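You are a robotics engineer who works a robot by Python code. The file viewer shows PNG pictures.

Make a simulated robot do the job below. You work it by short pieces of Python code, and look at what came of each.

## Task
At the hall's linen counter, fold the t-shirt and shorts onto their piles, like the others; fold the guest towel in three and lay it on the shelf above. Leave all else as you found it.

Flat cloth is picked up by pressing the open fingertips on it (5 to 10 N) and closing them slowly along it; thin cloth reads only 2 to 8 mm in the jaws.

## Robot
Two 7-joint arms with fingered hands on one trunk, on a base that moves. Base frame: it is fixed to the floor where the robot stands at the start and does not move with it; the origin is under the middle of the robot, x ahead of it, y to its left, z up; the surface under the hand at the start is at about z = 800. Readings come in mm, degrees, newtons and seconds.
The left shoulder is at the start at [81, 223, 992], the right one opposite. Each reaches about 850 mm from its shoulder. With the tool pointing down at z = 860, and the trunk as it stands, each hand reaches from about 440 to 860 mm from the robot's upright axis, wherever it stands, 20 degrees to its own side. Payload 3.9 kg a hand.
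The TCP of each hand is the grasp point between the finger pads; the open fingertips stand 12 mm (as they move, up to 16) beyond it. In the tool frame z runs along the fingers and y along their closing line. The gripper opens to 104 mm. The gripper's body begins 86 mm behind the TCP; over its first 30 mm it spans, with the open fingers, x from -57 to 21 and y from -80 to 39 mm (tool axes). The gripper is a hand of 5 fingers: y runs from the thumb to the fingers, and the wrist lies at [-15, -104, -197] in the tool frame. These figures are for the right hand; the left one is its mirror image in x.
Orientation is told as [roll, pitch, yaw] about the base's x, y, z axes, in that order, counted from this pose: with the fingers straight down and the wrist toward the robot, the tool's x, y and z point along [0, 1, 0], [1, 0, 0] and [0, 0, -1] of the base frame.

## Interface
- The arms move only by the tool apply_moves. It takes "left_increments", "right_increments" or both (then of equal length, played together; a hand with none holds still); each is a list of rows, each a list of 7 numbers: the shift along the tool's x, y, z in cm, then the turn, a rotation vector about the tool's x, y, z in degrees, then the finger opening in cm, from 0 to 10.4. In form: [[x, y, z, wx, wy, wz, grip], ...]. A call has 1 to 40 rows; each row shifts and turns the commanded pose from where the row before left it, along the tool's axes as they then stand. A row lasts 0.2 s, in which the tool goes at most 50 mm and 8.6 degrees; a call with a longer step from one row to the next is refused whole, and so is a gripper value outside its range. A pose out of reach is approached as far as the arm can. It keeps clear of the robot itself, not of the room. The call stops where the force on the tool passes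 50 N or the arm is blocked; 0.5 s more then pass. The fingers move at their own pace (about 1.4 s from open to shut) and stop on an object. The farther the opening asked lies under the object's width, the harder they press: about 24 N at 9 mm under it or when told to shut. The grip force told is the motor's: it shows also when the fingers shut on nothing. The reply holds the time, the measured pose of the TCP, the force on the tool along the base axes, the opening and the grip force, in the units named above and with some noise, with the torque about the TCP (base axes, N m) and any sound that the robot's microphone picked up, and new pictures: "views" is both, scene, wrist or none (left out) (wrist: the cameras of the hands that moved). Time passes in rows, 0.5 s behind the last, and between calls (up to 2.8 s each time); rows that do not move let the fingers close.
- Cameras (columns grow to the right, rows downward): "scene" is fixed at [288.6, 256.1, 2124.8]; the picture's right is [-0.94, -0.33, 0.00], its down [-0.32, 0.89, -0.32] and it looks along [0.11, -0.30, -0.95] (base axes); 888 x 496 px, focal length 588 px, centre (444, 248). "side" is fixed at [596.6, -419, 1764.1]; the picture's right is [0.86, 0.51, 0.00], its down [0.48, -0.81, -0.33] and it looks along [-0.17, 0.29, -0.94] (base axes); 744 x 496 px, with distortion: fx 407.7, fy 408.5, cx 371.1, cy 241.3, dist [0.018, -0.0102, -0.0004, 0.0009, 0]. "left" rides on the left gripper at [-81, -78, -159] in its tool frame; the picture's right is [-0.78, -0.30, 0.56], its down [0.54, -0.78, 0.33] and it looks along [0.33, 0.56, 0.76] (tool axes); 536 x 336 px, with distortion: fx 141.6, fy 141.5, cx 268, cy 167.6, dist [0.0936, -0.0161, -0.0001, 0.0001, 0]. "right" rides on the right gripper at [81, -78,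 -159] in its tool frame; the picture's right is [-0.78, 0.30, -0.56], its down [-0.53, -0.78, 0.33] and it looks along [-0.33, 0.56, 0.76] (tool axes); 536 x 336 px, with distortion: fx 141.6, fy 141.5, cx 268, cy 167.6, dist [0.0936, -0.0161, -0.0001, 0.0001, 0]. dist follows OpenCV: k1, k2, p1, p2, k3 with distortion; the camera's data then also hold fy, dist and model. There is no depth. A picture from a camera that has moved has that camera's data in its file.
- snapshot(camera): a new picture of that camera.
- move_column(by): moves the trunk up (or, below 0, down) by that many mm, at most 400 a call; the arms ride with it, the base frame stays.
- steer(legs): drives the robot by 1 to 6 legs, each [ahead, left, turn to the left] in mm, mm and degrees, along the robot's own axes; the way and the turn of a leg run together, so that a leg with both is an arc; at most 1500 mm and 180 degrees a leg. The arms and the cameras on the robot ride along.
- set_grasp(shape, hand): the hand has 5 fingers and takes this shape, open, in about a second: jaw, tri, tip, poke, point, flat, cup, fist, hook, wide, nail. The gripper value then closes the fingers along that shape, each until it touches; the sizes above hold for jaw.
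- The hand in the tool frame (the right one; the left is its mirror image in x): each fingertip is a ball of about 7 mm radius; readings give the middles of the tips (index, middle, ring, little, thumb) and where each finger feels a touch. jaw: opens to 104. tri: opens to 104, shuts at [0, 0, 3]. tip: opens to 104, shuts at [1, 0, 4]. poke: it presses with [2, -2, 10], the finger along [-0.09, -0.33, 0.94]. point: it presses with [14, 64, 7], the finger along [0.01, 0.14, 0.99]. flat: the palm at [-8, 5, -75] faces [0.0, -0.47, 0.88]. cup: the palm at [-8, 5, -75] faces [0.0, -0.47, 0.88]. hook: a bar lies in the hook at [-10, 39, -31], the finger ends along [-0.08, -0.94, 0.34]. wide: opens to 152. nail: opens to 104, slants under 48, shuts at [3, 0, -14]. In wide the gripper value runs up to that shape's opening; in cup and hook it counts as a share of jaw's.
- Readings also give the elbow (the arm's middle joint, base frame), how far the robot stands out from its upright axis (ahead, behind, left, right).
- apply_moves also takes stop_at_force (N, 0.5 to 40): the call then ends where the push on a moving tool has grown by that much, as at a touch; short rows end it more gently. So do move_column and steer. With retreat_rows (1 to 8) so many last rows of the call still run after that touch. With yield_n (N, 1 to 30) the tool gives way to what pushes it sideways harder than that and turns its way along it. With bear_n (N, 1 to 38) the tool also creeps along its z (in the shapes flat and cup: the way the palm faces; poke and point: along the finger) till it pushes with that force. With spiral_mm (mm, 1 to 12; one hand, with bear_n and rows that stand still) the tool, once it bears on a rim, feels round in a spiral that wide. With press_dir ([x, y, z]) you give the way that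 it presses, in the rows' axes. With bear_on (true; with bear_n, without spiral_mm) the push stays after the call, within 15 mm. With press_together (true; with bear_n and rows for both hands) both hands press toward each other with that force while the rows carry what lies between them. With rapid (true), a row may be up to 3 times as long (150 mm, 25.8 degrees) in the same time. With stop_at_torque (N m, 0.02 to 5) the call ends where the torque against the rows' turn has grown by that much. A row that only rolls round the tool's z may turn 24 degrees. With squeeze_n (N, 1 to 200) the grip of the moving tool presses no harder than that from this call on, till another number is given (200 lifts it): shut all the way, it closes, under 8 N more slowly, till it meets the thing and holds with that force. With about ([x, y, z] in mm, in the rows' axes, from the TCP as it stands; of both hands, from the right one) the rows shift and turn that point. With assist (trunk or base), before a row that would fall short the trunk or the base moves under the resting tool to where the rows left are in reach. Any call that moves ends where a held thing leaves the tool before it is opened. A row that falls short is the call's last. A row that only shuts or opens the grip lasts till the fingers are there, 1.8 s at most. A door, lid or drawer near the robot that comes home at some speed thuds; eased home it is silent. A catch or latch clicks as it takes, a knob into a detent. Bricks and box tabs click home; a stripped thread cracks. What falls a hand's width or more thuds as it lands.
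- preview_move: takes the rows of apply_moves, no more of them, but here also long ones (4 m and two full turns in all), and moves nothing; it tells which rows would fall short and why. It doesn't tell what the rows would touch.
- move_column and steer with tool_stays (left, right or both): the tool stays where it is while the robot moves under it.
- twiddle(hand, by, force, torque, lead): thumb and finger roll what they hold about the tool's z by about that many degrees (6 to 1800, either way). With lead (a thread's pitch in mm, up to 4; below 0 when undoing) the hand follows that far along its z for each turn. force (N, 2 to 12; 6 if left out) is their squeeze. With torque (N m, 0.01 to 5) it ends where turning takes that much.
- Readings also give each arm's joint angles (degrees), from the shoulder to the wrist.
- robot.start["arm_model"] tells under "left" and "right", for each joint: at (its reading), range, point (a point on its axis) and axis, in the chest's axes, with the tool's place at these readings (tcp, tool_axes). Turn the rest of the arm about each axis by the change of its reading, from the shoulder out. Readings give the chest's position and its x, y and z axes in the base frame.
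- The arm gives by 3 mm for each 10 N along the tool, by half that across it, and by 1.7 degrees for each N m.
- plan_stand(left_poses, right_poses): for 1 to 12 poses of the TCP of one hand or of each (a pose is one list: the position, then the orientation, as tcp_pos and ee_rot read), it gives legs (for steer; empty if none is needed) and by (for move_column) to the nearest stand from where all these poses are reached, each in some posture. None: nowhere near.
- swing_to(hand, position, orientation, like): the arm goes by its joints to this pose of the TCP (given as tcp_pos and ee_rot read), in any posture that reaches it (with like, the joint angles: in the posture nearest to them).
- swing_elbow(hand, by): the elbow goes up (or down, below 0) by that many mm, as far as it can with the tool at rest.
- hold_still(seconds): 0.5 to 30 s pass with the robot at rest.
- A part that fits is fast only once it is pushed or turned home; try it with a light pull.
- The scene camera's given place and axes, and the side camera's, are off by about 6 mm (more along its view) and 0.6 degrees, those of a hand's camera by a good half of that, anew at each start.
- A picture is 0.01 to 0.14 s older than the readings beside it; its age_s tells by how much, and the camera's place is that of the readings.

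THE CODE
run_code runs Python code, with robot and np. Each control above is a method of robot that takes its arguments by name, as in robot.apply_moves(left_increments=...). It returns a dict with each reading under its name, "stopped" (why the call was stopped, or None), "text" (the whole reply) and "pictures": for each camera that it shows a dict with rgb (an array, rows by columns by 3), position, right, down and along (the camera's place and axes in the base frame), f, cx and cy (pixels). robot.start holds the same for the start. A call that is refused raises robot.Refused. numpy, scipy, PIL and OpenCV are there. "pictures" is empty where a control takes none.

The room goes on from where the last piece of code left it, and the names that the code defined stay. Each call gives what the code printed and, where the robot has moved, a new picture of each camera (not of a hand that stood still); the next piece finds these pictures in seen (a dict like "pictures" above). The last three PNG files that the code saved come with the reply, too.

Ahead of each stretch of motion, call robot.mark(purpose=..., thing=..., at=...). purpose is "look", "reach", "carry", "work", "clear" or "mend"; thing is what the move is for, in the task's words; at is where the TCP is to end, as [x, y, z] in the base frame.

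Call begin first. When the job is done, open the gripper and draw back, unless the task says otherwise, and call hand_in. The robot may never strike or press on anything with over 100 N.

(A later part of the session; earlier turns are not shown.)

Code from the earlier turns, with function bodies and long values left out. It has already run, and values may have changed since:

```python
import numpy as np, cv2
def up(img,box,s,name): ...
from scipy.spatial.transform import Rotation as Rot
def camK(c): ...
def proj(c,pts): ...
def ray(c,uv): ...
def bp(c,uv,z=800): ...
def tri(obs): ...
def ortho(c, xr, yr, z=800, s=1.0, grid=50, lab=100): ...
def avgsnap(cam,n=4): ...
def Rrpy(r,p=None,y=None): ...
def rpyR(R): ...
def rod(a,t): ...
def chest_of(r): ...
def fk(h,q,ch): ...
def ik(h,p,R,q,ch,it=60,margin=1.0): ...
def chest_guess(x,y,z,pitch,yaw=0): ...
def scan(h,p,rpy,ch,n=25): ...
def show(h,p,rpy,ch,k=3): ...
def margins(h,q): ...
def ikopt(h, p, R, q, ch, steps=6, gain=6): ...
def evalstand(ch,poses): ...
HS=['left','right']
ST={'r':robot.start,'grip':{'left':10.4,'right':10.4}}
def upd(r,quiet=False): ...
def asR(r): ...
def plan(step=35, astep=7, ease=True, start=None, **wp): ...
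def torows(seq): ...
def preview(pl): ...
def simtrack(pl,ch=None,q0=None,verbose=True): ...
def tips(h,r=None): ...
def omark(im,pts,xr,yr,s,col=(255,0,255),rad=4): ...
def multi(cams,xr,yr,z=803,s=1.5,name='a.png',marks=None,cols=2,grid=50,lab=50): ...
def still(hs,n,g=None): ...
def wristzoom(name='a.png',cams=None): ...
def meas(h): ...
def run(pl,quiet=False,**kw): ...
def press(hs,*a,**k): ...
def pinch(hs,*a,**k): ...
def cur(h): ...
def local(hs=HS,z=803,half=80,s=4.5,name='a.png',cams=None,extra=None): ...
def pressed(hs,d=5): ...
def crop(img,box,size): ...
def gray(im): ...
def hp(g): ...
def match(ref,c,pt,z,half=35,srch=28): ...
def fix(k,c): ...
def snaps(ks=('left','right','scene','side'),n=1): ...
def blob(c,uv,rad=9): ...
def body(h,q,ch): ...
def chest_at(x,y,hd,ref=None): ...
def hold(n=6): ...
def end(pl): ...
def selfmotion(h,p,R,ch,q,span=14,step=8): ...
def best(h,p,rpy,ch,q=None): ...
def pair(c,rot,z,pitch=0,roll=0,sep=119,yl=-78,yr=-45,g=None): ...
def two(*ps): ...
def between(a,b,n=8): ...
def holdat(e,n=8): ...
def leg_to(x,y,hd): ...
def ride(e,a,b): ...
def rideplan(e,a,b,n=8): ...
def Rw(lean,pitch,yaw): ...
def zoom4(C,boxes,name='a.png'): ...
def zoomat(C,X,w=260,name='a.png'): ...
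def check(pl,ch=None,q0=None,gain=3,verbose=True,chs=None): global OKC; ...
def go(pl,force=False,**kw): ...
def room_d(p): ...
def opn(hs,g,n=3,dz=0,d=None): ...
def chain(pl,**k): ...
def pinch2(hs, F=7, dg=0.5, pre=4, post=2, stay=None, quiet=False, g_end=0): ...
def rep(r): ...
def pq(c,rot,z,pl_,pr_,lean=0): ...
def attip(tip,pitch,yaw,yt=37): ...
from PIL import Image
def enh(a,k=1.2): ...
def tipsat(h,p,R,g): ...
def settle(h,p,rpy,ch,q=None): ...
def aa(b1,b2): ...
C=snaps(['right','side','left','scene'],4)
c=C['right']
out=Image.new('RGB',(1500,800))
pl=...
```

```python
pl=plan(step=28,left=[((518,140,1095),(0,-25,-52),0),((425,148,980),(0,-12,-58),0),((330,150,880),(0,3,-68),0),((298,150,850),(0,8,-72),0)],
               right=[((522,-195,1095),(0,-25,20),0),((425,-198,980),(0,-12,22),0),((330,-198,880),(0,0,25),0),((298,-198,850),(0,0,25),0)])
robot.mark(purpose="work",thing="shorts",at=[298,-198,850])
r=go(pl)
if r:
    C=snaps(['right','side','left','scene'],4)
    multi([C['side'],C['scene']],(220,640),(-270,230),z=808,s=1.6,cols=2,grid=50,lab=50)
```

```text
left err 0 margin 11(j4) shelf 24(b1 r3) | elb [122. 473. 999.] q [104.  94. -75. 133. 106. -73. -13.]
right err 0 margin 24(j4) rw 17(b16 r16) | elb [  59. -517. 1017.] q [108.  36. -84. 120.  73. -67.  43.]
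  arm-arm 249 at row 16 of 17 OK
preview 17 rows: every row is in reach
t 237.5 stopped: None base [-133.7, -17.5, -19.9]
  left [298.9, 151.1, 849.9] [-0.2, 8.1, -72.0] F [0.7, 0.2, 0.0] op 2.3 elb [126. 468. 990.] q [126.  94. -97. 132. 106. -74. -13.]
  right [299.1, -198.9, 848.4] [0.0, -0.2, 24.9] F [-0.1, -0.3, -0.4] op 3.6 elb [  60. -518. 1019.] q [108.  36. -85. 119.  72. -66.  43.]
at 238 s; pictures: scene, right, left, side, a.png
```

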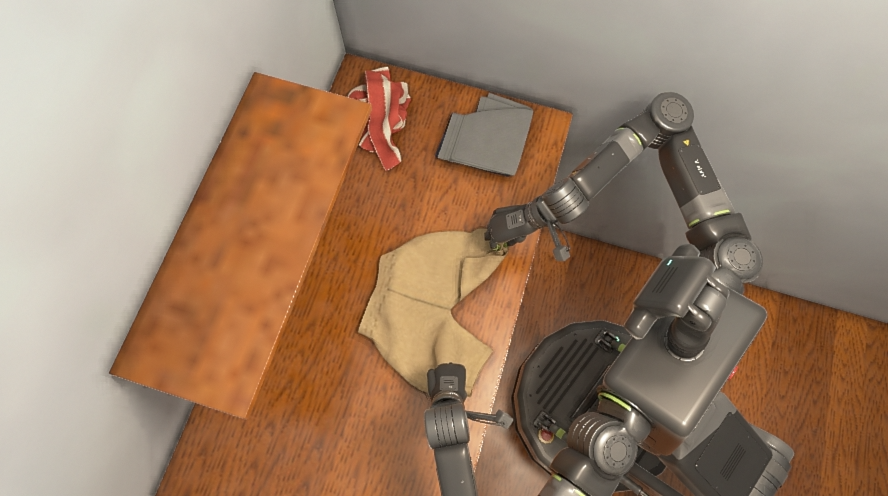

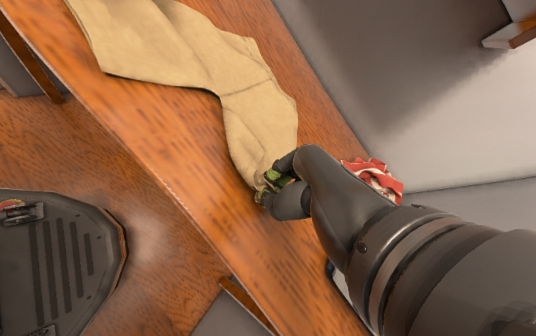

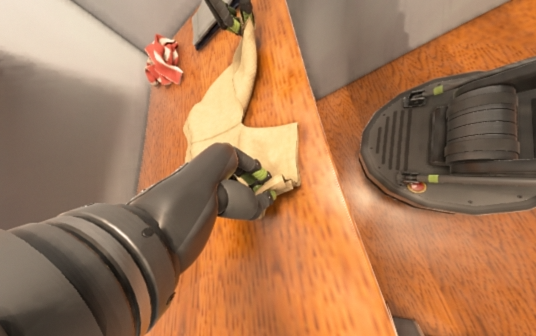

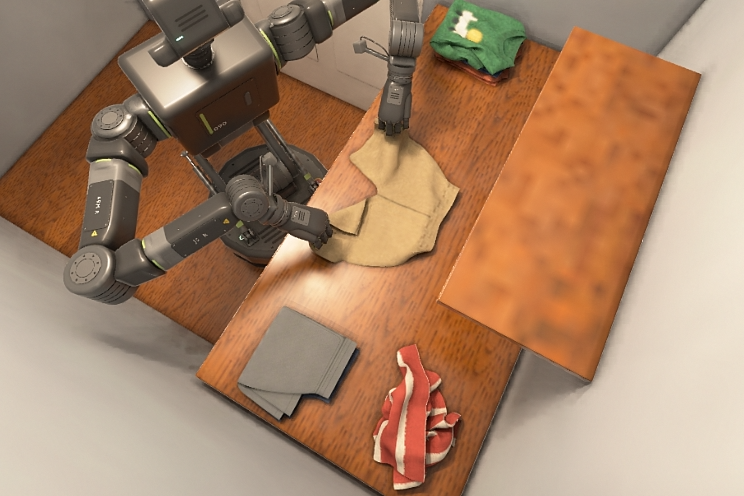

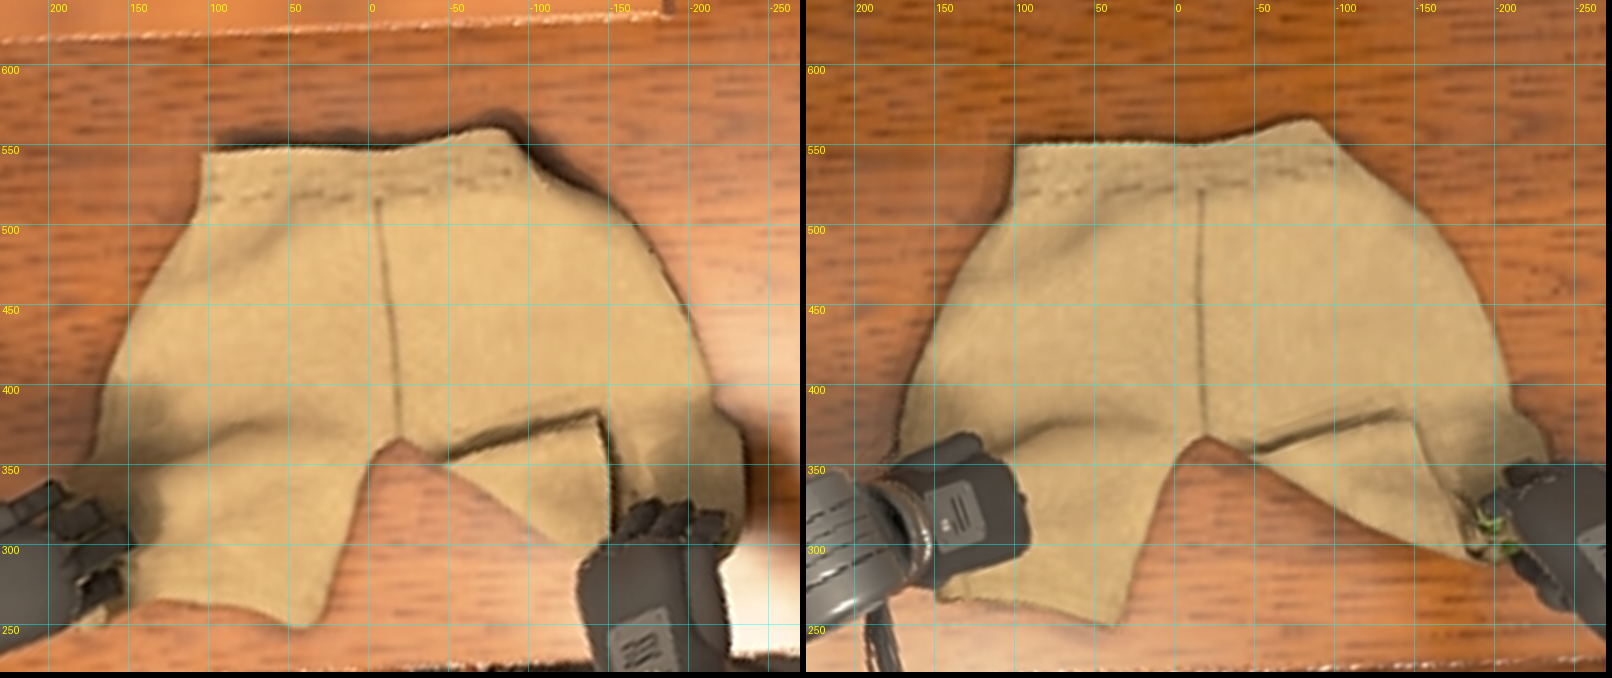

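```python
C=snaps(['right','side','left','scene'],8)
out=Image.new('RGB',(1700,1300))
out.paste(crop(C['side']['rgb'],(300,120,470,280),(850,800)),(0,0))
out.paste(crop(C['scene']['rgb'],(345,220,525,400),(800,800)),(850,0))
out.paste(crop(C['right']['rgb'],(180,10,350,110),(850,500)),(0,800))
out.paste(crop(C['left']['rgb'],(160,120,330,220),(850,500)),(850,800));out.save('b.png')
```

```text
at 238 s; pictures: b.png
```

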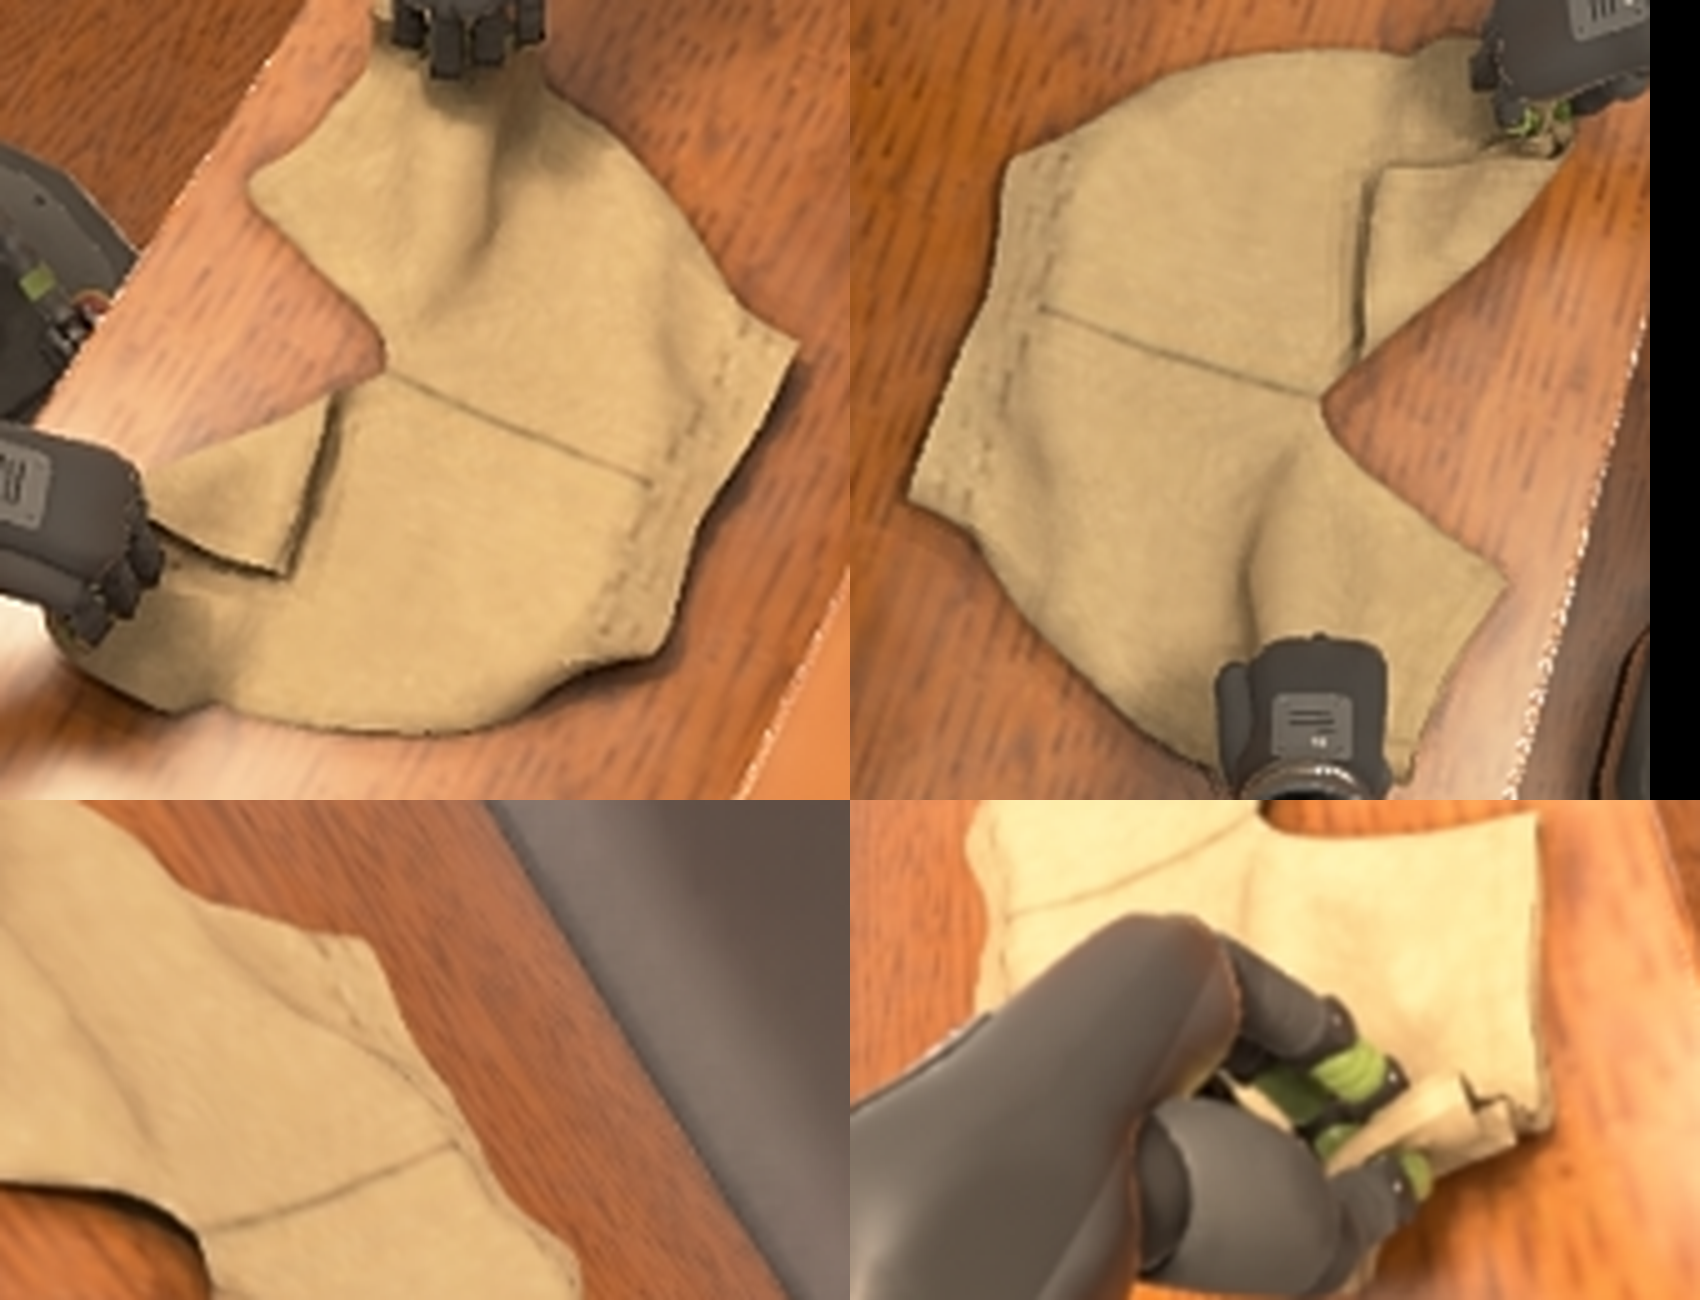

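```python
oL=(0,0,-76);oR=(0,0,22)
pl=plan(step=20,left=[((298,156,818),oL,0)],right=[((311,-221,818),oR,0)])
uL=-asR(oL)[:,1];uR=-asR(oR)[:,1]
pL=np.array([298,156,818.]);pR=np.array([311,-221,818.])
# open with the inner fingers at rest
for f in (0.35,0.7,1,1):
    pl['left'].append((pL+uL*15*f,asR(oL),round(3.4*f,2)));pl['right'].append((pR+uR*15*f,asR(oR),round(3.4*f,2)))
pl=chain(pl,step=18,left=[(pL+uL*60+[0,0,2],oL,3.4),(pL+uL*85+[0,0,30],oL,3.4),(pL+uL*85+[5,0,60],oL,3.4)],
        right=[(pR+uR*48+[0,0,2],oR,3.4),(pR+uR*55+[0,0,35],oR,3.4),(pR+uR*30+[0,0,65],oR,3.4)])
robot.mark(purpose="clear",thing="shorts",at=list((pR+uR*30+[0,0,65]).round()))
check(pl);preview(pl)
```

```text
left err 0 margin 11(j4)  | elb [ 18. 491. 999.] q [105. 113. -74. 125. 124. -76. -42.]
right err 0 margin 16(j4) rw -12(b16 r12) | elb [  29. -536. 1031.] q [111.  42. -81. 121.  78. -70.  41.]
  arm-arm 257 at row 0 of 17 NOT OK
preview 17 rows: every row is in reach
at 238 s; pictures: scene, side
```

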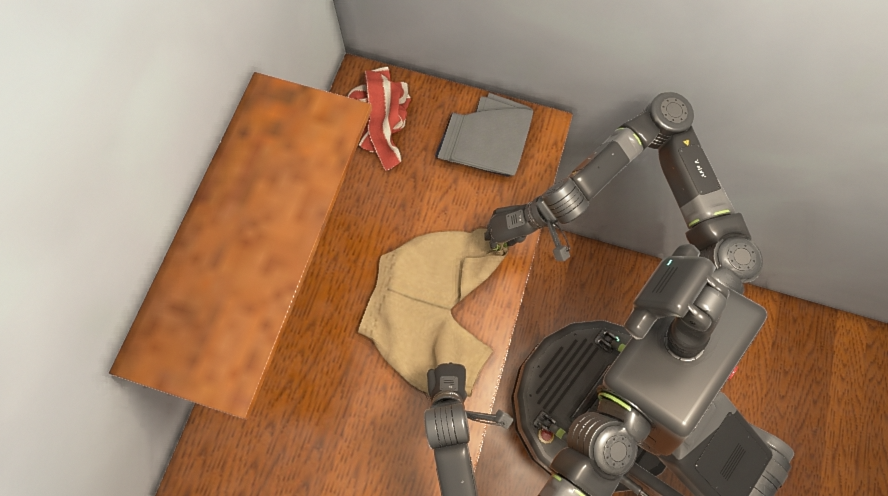

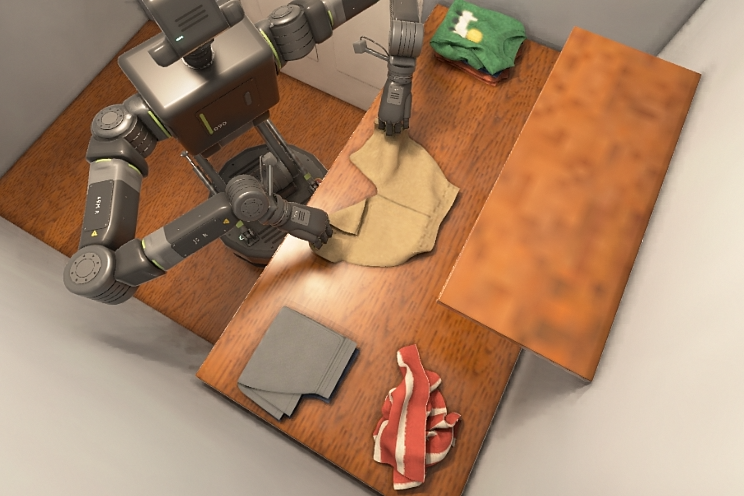

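```python
def relplan(oR,bR):
    oL=(0,0,-76)
    pl=plan(step=20,left=[((298,156,818),oL,0)],right=[((311,-221,818),oR,0)])
    uL=-asR(oL)[:,1];uR=-Rrpy(0,0,oR[2])[:,1]
    pL=np.array([298,156,818.]);pR=np.array([311,-221,818.])
    for f in (0.35,0.7,1,1):
        pl['left'].append((pL+uL*15*f,asR(oL),round(3.4*f,2)));pl['right'].append((pR+uR*15*f,asR(oR),round(3.4*f,2)))
    o2=(0,oR[1]+bR,oR[2]-8)
    pl=chain(pl,step=18,left=[(pL+uL*60+[0,0,2],oL,3.4),(pL+uL*85+[0,0,30],oL,3.4),(pL+uL*85+[5,0,60],oL,3.4)],
        right=[(pR+uR*42+[0,0,2],o2,3.4),(pR+uR*45+[0,5,35],o2,3.4),(pR+uR*15+[0,25,65],(0,5,-15),3.4)])
    return pl
for oR,bR in [((0,3,10),8),((0,5,5),10),((-10,5,10),8)]:
    print(oR);pl=relplan(oR,bR);check(pl)
```

```text
(0, 3, 10)
left err 0 margin 11(j4)  | elb [  17.  491. 1001.] q [104. 113. -73. 125. 125. -76. -42.]
right err 0 margin 22(j4) rw 15(b16 r9) | elb [  87. -468. 1101.] q [125.  25. -94. 116.  77. -84.  88.]
  arm-arm 256 at row 0 of 19 OK
(0, 5, 5)
left err 0 margin 11(j4)  | elb [  17.  491. 1001.] q [104. 113. -73. 125. 125. -76. -42.]
right err 0 margin 24(j4) rw 17(b16 r0) | elb [  86. -466. 1106.] q [126.  25. -95. 116.  77. -83.  88.]
  arm-arm 250 at row 4 of 19 OK
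(-10, 5, 10)
left err 0 margin 11(j4)  | elb [  17.  491. 1001.] q [104. 113. -73. 125. 125. -76. -42.]
right err 0 margin 24(j4) rw 19(b16 r0) | elb [  86. -468. 1104.] q [125.  25. -94. 116.  77. -84.  88.]
  arm-arm 230 at row 4 of 19 OK
at 238 s; pictures: none, as the robot has not moved
```

```python
pl=relplan((0,4,9),8)
robot.mark(purpose="clear",thing="shorts",at=[296,-198,883])
r=go(pl)
if r:
    C=snaps(['right','side','left','scene'],4)
    multi([C['side'],C['scene'],C['left'],C['right']],(220,600),(-280,250),z=808,s=1.5,cols=2,grid=50,lab=50)
```

```text
left err 0 margin 11(j4)  | elb [  17.  491. 1001.] q [104. 113. -73. 125. 125. -76. -42.]
right err 0 margin 23(j4) rw 17(b16 r0) | elb [  87. -468. 1102.] q [125.  25. -94. 116.  77. -84.  88.]
  arm-arm 256 at row 4 of 19 OK
preview 19 rows: every row is in reach
t 241.8 stopped: None base [-133.7, -17.5, -19.9]
  left [282.1, 236.6, 877.9] [0.3, 0.1, -76.1] F [-0.6, 0.1, 0.2] op 31.8 elb [ 37. 486. 950.] q [131. 112. -92. 126. 119. -85. -36.]
  right [296.3, -196.4, 883.2] [0.0, 5.2, -14.9] F [0.3, -0.1, 0.8] op 33.4 elb [  99. -469. 1067.] q [118.  25. -86. 116.  74. -91.  86.]
at 242 s; pictures: scene, right, left, side, a.png
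```

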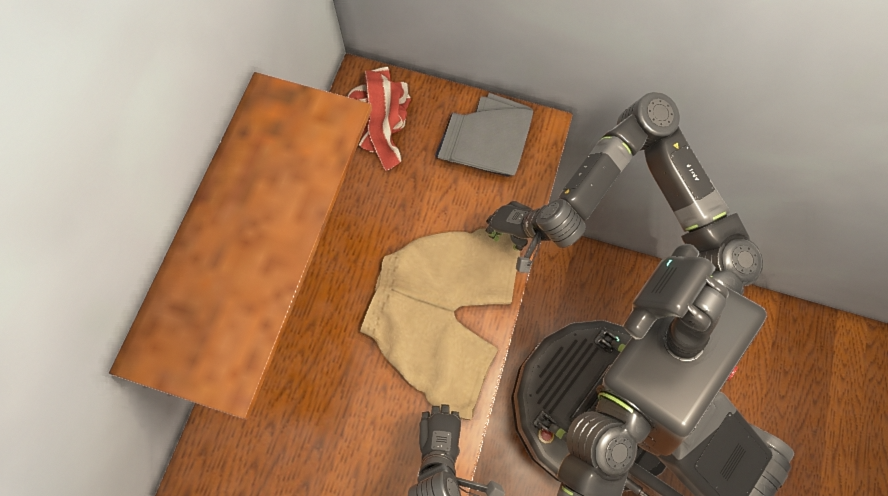

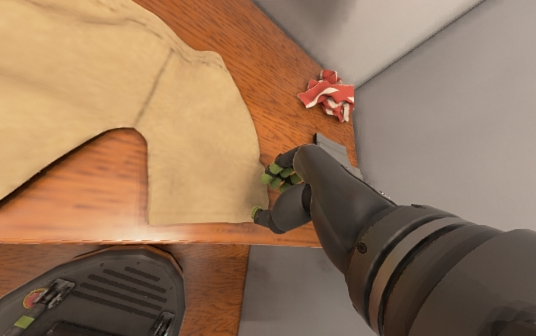

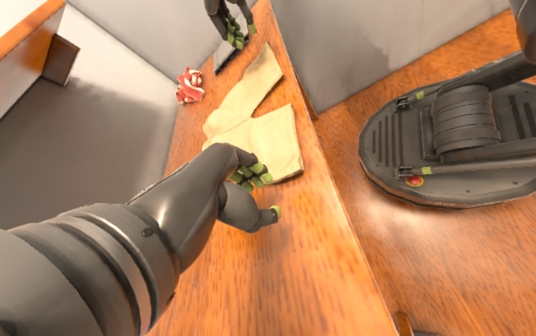

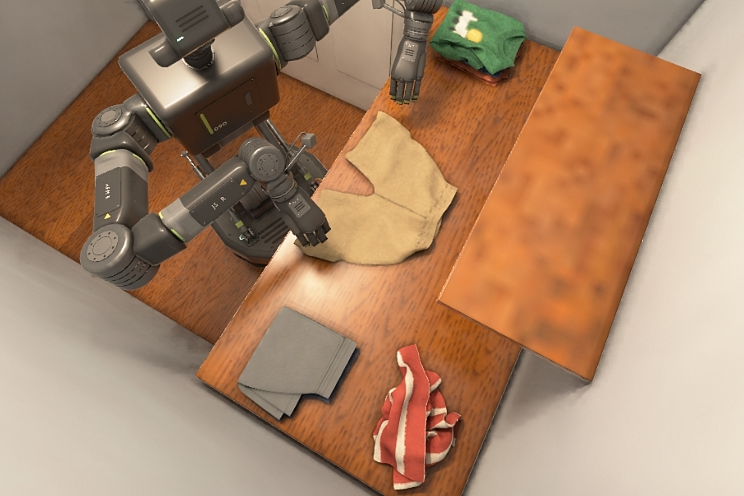

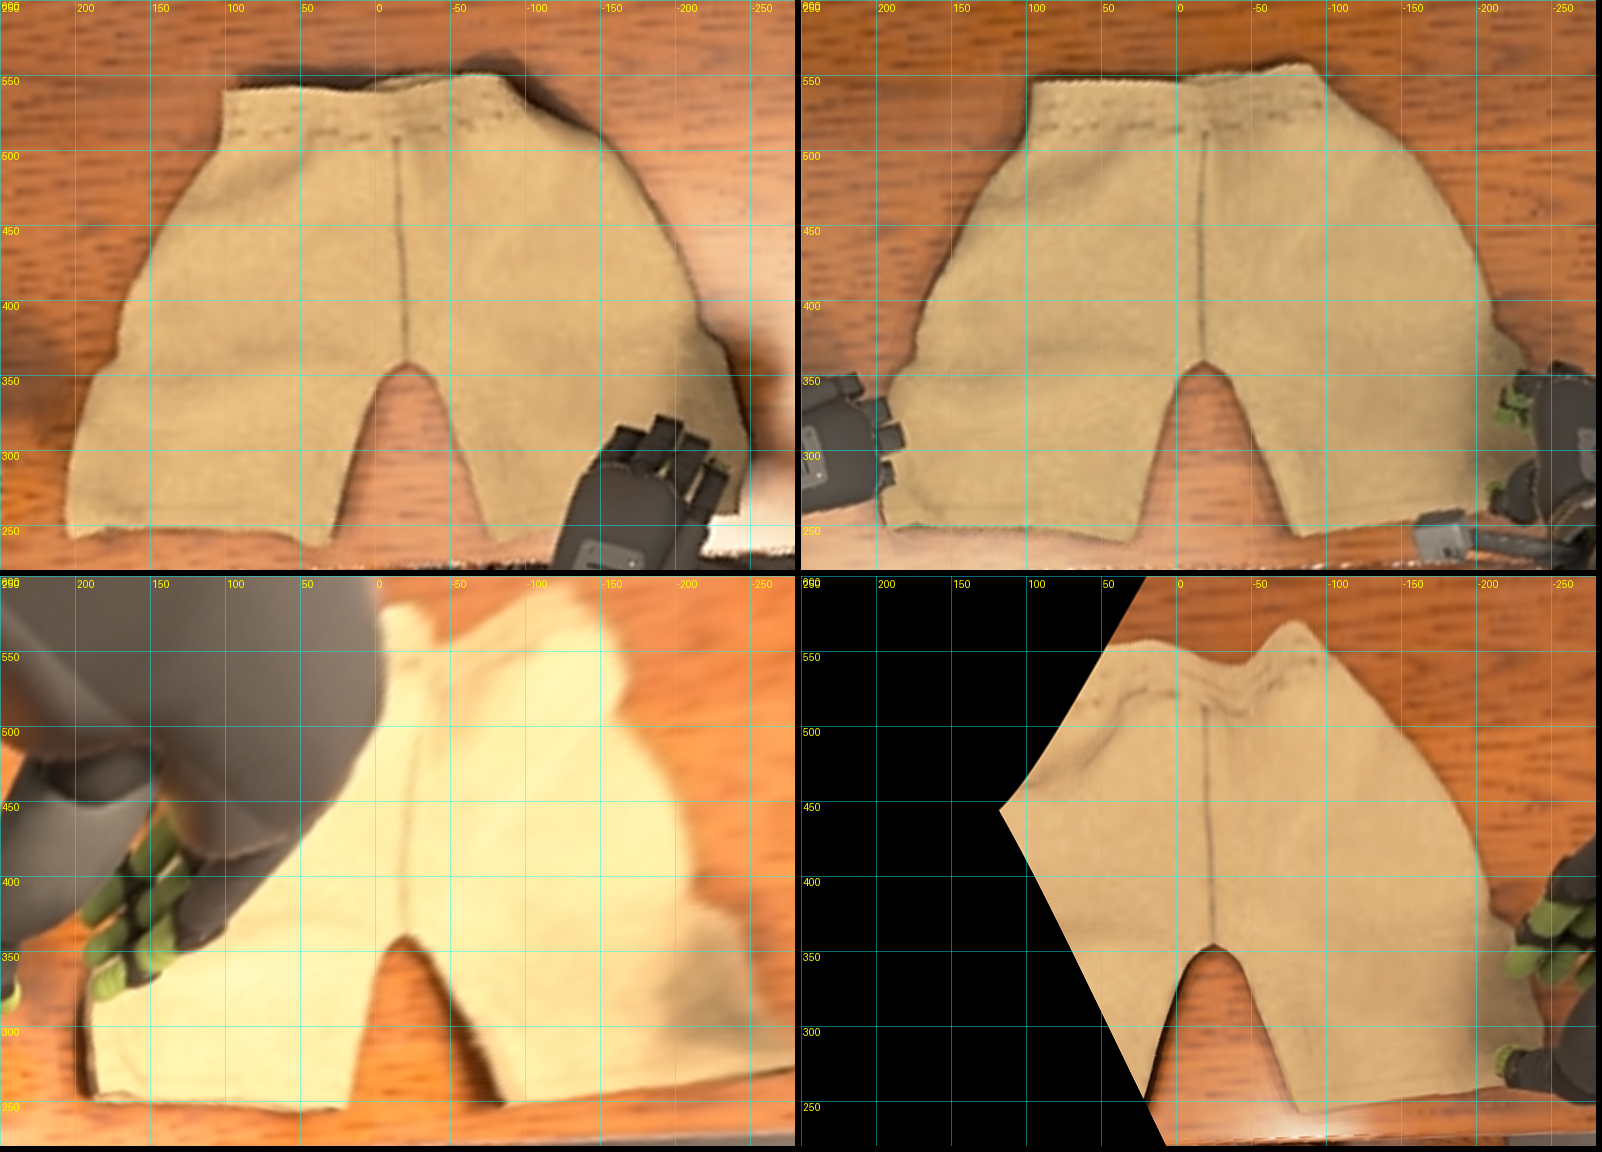

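```python
def Rl(leanback,yaw,pitch=0): return Rot.from_euler('y',-leanback,degrees=True).as_matrix()@Rrpy(0,pitch,yaw)
print((Rl(12,90)@[0,0,-1]).round(2))
b0=ST['r']['robot x, y, heading']
def foldwp(lb=10):
    L=[];R=[]
    for a in (30,60,90,120,150,180):
        c,s=np.cos(np.radians(a)),np.sin(np.radians(a))
        L.append(((290,-22+177*c,815+85*s+a/180*12),Rl(0,-90),0))
        R.append(((512,-20+79*c,815+58*s+a/180*14),Rl(lb,90),0))
    return L,R
for b1 in [(-100,-10,10),(-110,-20,18),(-80,-30,15),(-130,0,15)]:
    print(b1)
    e={h:meas(h) for h in HS}
    p1=rideplan(e,b0,b1,8);p1['left']=[(*e['left'],0)]*9
    Q=check(p1,chs=between(b0,b1,8))
    st={h:p1[h][-1][:2] for h in HS}
    L,R=foldwp()
    pl=plan(start=st,left=[((288,185,850),Rl(0,-88),4.4),((290,177,815),Rl(0,-90),4.4)]+L,right=[((505,78,860),Rl(10,85),4.4),((512,80,815),Rl(10,90),4.4)]+R)
    check(pl,ch=chest_at(*b1),q0=Q)
```

```text
[-0.21  0.    0.98]
(-100, -10, 10)
left err 0 margin 18(j4) lw 29(b16 r7) knob 35(b16 r6) | elb [  41.  530. 1020.] q [114.  65. -85. 117. 120. -69. -35.]
right err 0 margin 25(j6)  | elb [ 313. -288. 1109.] q [127.  25. -95. 116.  78. -83.  88.]
  arm-arm 96 at row 7 of 8 OK
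left err 0 margin 14(j2) lw 30(b16 r0) knob 35(b16 r2) | elb [ 265.  206. 1015.] q [108.  -9. -88.  87.  97. -55.  -5.]
right err 0 margin 29(j4)  | elb [ 279. -413.  976.] q [ 99.  49. -76.  88. 105. -66. -48.]
  arm-arm 35 at row 22 of 26 OK
(-110, -20, 18)
left err 0 margin 19(j4) lw 39(b16 r4) knob 45(b16 r3) | elb [  26.  512. 1026.] q [113.  52. -86. 108. 121. -69. -40.]
right err 0 margin 25(j6)  | elb [ 338. -238. 1109.] q [127.  25. -95. 116.  78. -83.  88.]
  arm-arm 62 at row 7 of 8 OK
left err 0 margin 6(j2) lw 47(b16 r0) | elb [ 222.  197. 1016.] q [108. -17. -88.  79. 103. -55. -15.]
right err 0 margin 29(j4)  | elb [ 285. -420.  979.] q [ 98.  60. -76.  93. 105. -65. -46.]
  arm-arm 35 at row 21 of 25 OK
(-80, -30, 15)
left err 0 margin 18(j4) lw 40(b16 r5) knob 46(b16 r3) | elb [  29.  516. 1021.] q [113.  62. -85. 116. 121. -70. -39.]
right err 0 margin 25(j6)  | elb [ 356. -271. 1109.] q [127.  25. -95. 116.  78. -83.  88.]
  arm-arm 85 at row 7 of 8 OK
left err 0 margin 12(j2) lw 43(b16 r0) | elb [ 265.  206. 1019.] q [109. -11. -89.  90.  97. -54.  -5.]
right err 0 margin 29(j4)  | elb [ 305. -437.  979.] q [ 98.  57. -76.  98. 103. -64. -41.]
  arm-arm 35 at row 22 of 26 OK
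(-130, 0, 15)
left err 0 margin 19(j4) lw 31(b16 r5) knob 39(b16 r4) | elb [  34.  524. 1026.] q [113.  52. -86. 107. 119. -68. -37.]
right err 0 margin 25(j6)  | elb [ 306. -241. 1109.] q [127.  25. -95. 116.  78. -83.  88.]
  arm-arm 63 at row 7 of 8 OK
left err 0 margin 5(j2) lw 36(b16 r0) knob 44(b16 r1) | elb [ 213.  194. 1013.] q [108. -18. -88.  73. 103. -56. -17.]
right err 0 margin 29(j4)  | elb [ 263. -396.  977.] q [ 98.  55. -75.  85. 107. -68. -52.]
  arm-arm 35 at row 22 of 26 OK
at 242 s; pictures: none, as the robot has not moved
```

```python
b1=(-85,-40,5)
e={h:meas(h) for h in HS}
p1=rideplan(e,b0,b1,8);p1['left']=[(*e['left'],0)]*9
Q=check(p1,chs=between(b0,b1,8));ok1=OKC
st={h:p1[h][-1][:2] for h in HS}
L,R=foldwp()
pl=plan(start=st,left=[((288,185,850),Rl(0,-88),4.4),((290,177,815),Rl(0,-90),4.4)]+L,right=[((505,78,860),Rl(10,85),4.4),((512,80,815),Rl(10,90),4.4)]+R)
check(pl,ch=chest_at(*b1),q0=Q)
if ok1 and OKC:
    robot.mark(purpose="reach",thing="shorts",at=[512,80,840])
    r=upd(robot.steer(legs=[leg_to(*b1)],tool_stays='left'))
    r=go(plan(left=[((286,205,868),Rl(0,-84),4.4),((290,177,840),Rl(0,-90),4.4)],right=[((470,50,885),Rl(8,65),4.4),((512,80,842),Rl(10,90),4.4)]))
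    if r:
        C=snaps(['left','right'],3)
        local(HS,z=812,half=75,s=4,name='a.png',cams=C)
```

```text
left err 0 margin 18(j4)  | elb [  27.  509. 1009.] q [114.  79. -84. 121. 122. -73. -39.]
right err 0 margin 25(j6)  | elb [ 303. -353. 1109.] q [127.  25. -95. 116.  78. -83.  88.]
  arm-arm 147 at row 7 of 8 OK
left err 0 margin 22(j4)  | elb [ 299.  208. 1013.] q [108.   3. -88. 100.  92. -55.   3.]
right err 0 margin 29(j4)  | elb [ 292. -426.  976.] q [ 99.  39. -77.  86. 102. -65. -44.]
  arm-arm 35 at row 23 of 27 OK
t 245.7 stopped: None base [-91.7, -46.3, 5.1]
  left [281.9, 240.6, 878.4] [0.2, -0.2, -75.6] F [-0.3, 0.2, 1.0] op 31.8 elb [  20.  507. 1026.] q [127.  79. -99. 121. 124. -70. -41.]
  right [377.8, -15.7, 883.0] [-0.1, 5.2, 10.2] F [0.0, -0.4, -0.2] op 33.4 elb [ 317. -349. 1069.] q [117.  25. -86. 116.  73. -91.  86.]
left err 0 margin 24(j4) lw 48(b16 r0) | elb [ 91. 492. 999.] q [105.  66. -82. 120. 119. -70. -45.]
right err 0 margin 27(j6)  | elb [ 335. -280.  998.] q [104.  13. -81.  70.  97. -61. -33.]
  arm-arm 128 at row 10 of 14 OK
preview 14 rows: every row is in reach
t 249.0 stopped: None base [-91.8, -46.3, 5.1]
  left [289.2, 178.5, 839.2] [-0.3, -0.1, -90.1] F [0.0, 0.2, -0.2] op 41.4 elb [  85.  488. 1032.] q [ 119.   67. -100.  120.  124.  -64.  -48.]
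  right [511.5, 79.8, 841.6] [-10.0, -0.2, 90.0] F [-0.1, -0.1, -0.8] op 42.4 elb [ 335. -282.  992.] q [103.  13. -80.  71.  96. -62. -33.]
at 249 s; pictures: scene, right, left, side, a.png
```

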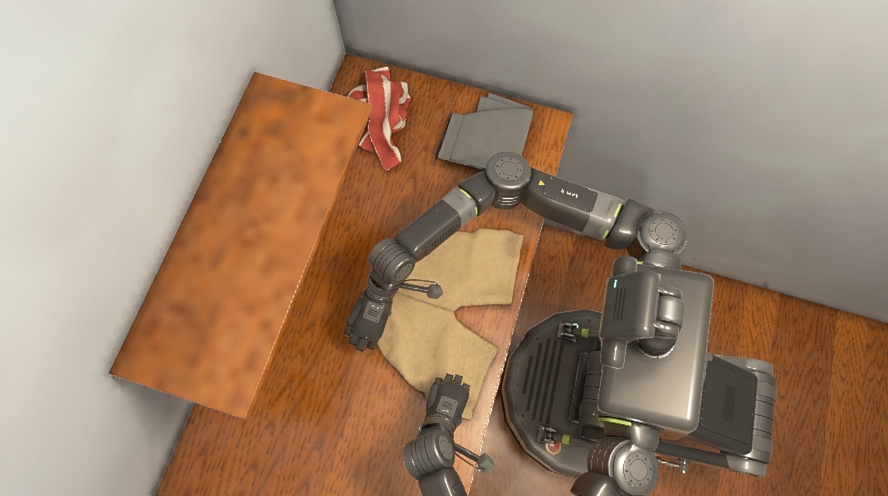

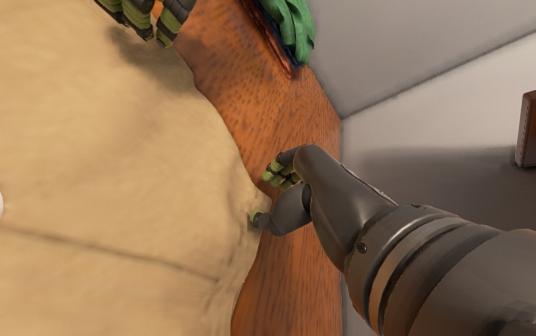

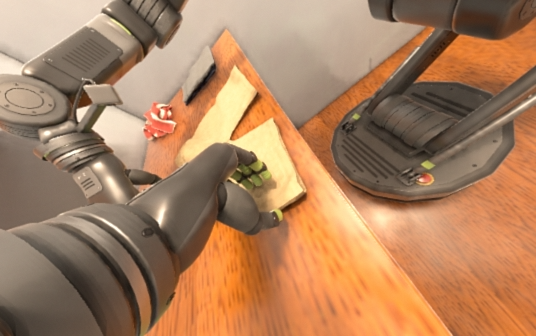

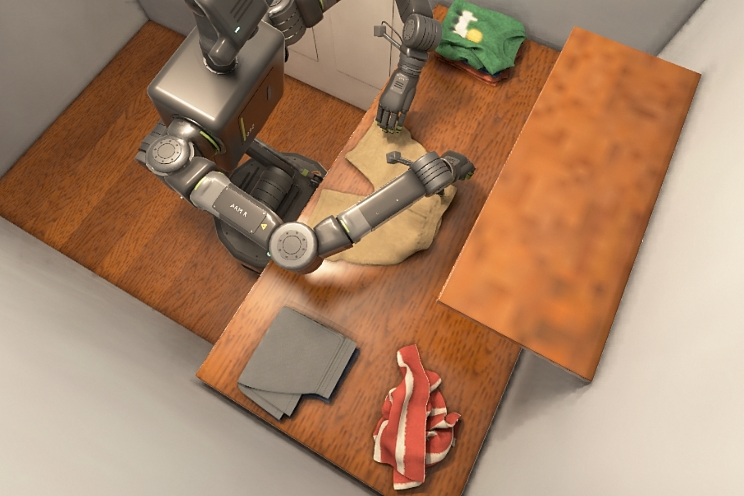

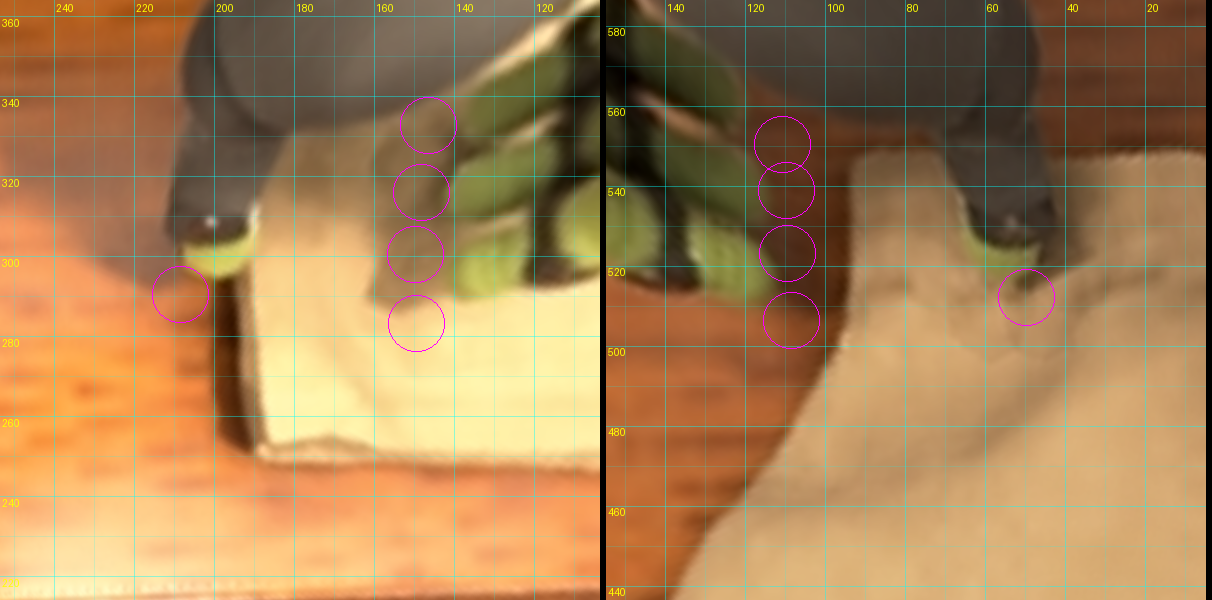

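```python
robot.mark(purpose="reach",thing="shorts",at=[516,58,813])
r=go(plan(step=25,left=[((290,176,820),Rl(0,-90),4.4)],right=[((516,76,820),Rl(8,90),4.4)]),force=True,quiet=True)
r=pinch2(HS,F=7,pre=4,stay={'left':1,'right':-1})
print(r['left_opening'],r['right_opening'])
C=snaps(['left','right'],2);wristzoom('b.png',cams=C)
```

```text
left err 0 margin 24(j4)  | elb [  88.  492. 1021.] q [115.  67. -99. 120. 121. -62. -49.]
right err 0 margin 35(j2)  | elb [ 335. -278.  982.] q [101.  12. -80.  68.  97. -62. -35.]
  arm-arm 137 at row 0 of 1 OK
preview 1 rows: every row is in reach
t 253.2 stopped: None base [-91.8, -46.4, 5.1]
  left [288.3, 157.4, 813.2] [0.2, -0.2, -90.2] F [-1.4, 1.3, 8.4] op 7.4 elb [  99.  486. 1025.] q [ 117.   64. -102.  122.  120.  -58.  -47.]
  right [516.3, 60.0, 812.4] [-8.0, -0.4, 90.2] F [-0.6, 1.7, 7.2] op 11.1 elb [ 336. -295.  973.] q [ 99.  15. -79.  70.  97. -62. -36.]
7.4 11.1
at 253 s; pictures: scene, right, left, side, b.png
```

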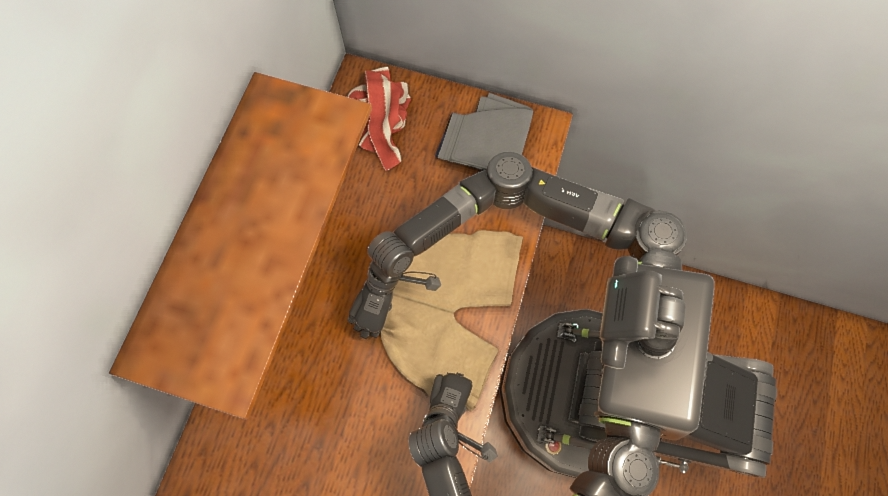

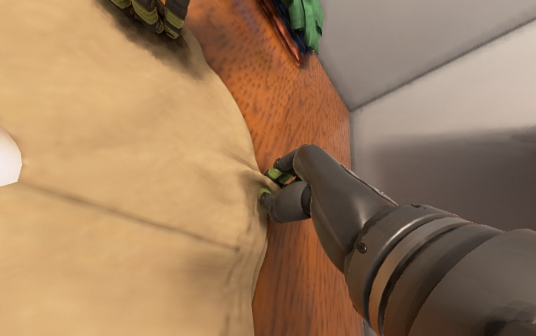

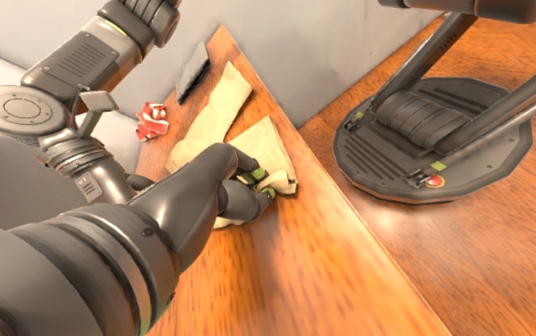

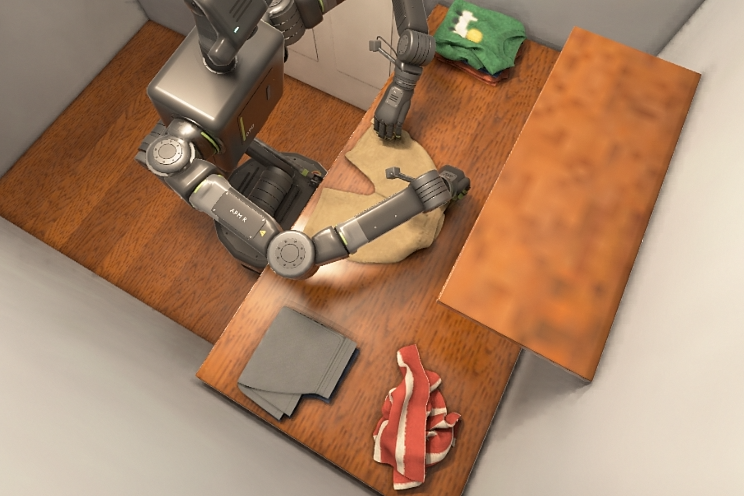

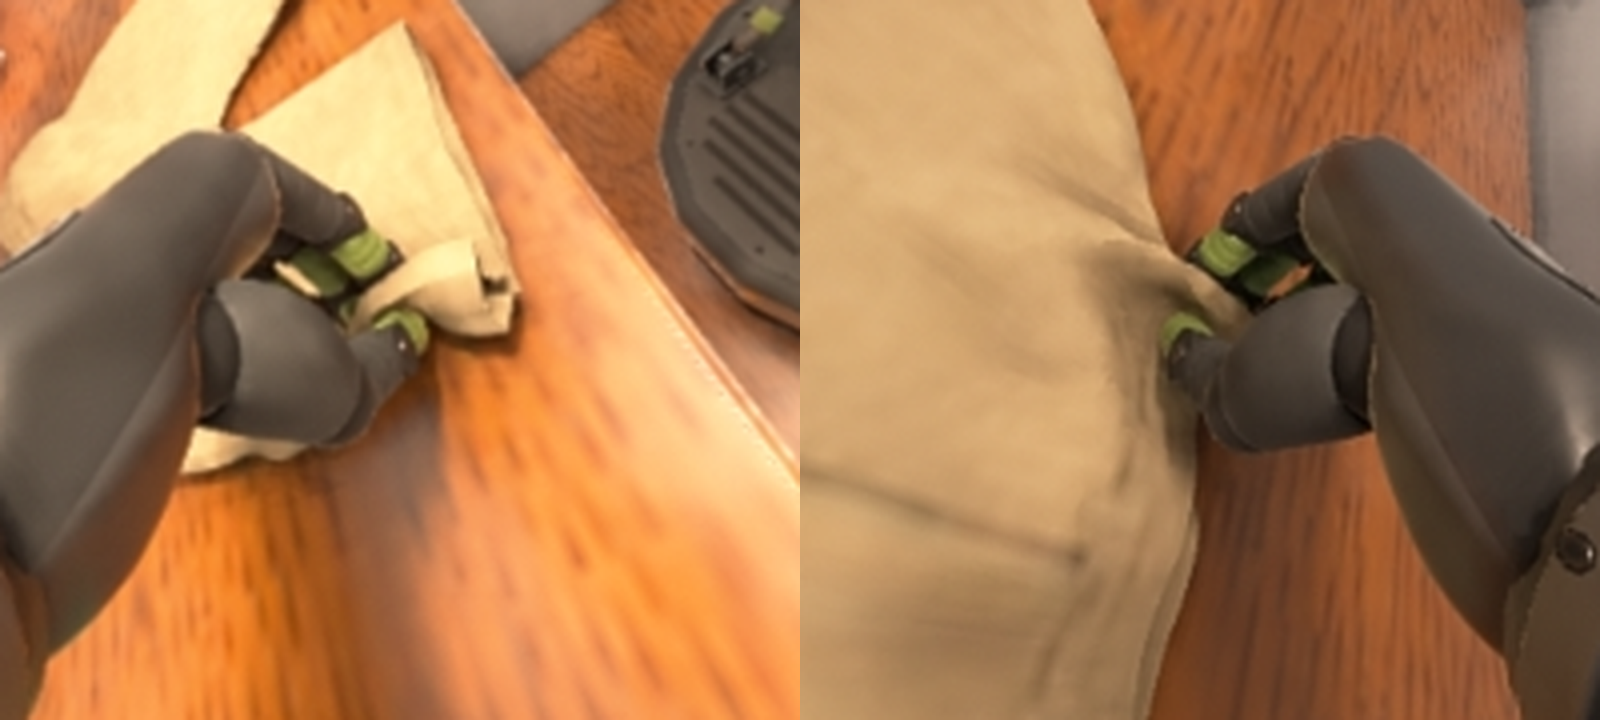

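```python
def fw(angs):
    L=[];R=[]
    for a in angs:
        c,s=np.cos(np.radians(a)),np.sin(np.radians(a))
        L.append(((289,-19+176*c,814+88*s+a/180*12),Rl(0,-90),0))
        R.append(((516,-19+79*c,814+60*s+a/180*14),Rl(8,90),0))
    return L,R
L,R=fw((22,45,68,90,112,132,150))
robot.mark(purpose="work",thing="shorts",at=list(np.round(R[-1][0])))
r=go(plan(step=26,start=pressed(HS),left=L,right=R),force=True)
print(r['left_opening'],r['right_opening'])
C=snaps(['right','side','left','scene'],3)
multi([C['side'],C['scene'],C['left'],C['right']],(220,600),(-290,90),z=810,s=1.5,cols=2,grid=50,lab=50)
```

```text
left err 0 margin 23(j4)  | elb [ 289.  235. 1048.] q [113.   7. -86. 102.  99. -56.   1.]
right err 0 margin 38(j2)  | elb [ 299. -406.  989.] q [101.  36. -76.  82. 105. -69. -44.]
  arm-arm 46 at row 14 of 17 OK
preview 17 rows: every row is in reach
t 257.6 stopped: None base [-91.8, -46.3, 5.1]
  left [291.8, -172.4, 868.1] [0.0, 0.3, -89.7] F [0.3, 1.1, -0.7] op 6.6 elb [ 271.  229. 1123.] q [ 127.    6. -101.  102.  114.  -41.   -4.]
  right [516.5, -90.2, 858.0] [-7.9, 0.4, 90.0] F [0.0, 0.1, -0.2] op 6.8 elb [ 303. -407.  983.] q [100.  36. -73.  82. 103. -71. -43.]
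6.6 6.8
at 258 s; pictures: scene, right, left, side, a.png
```

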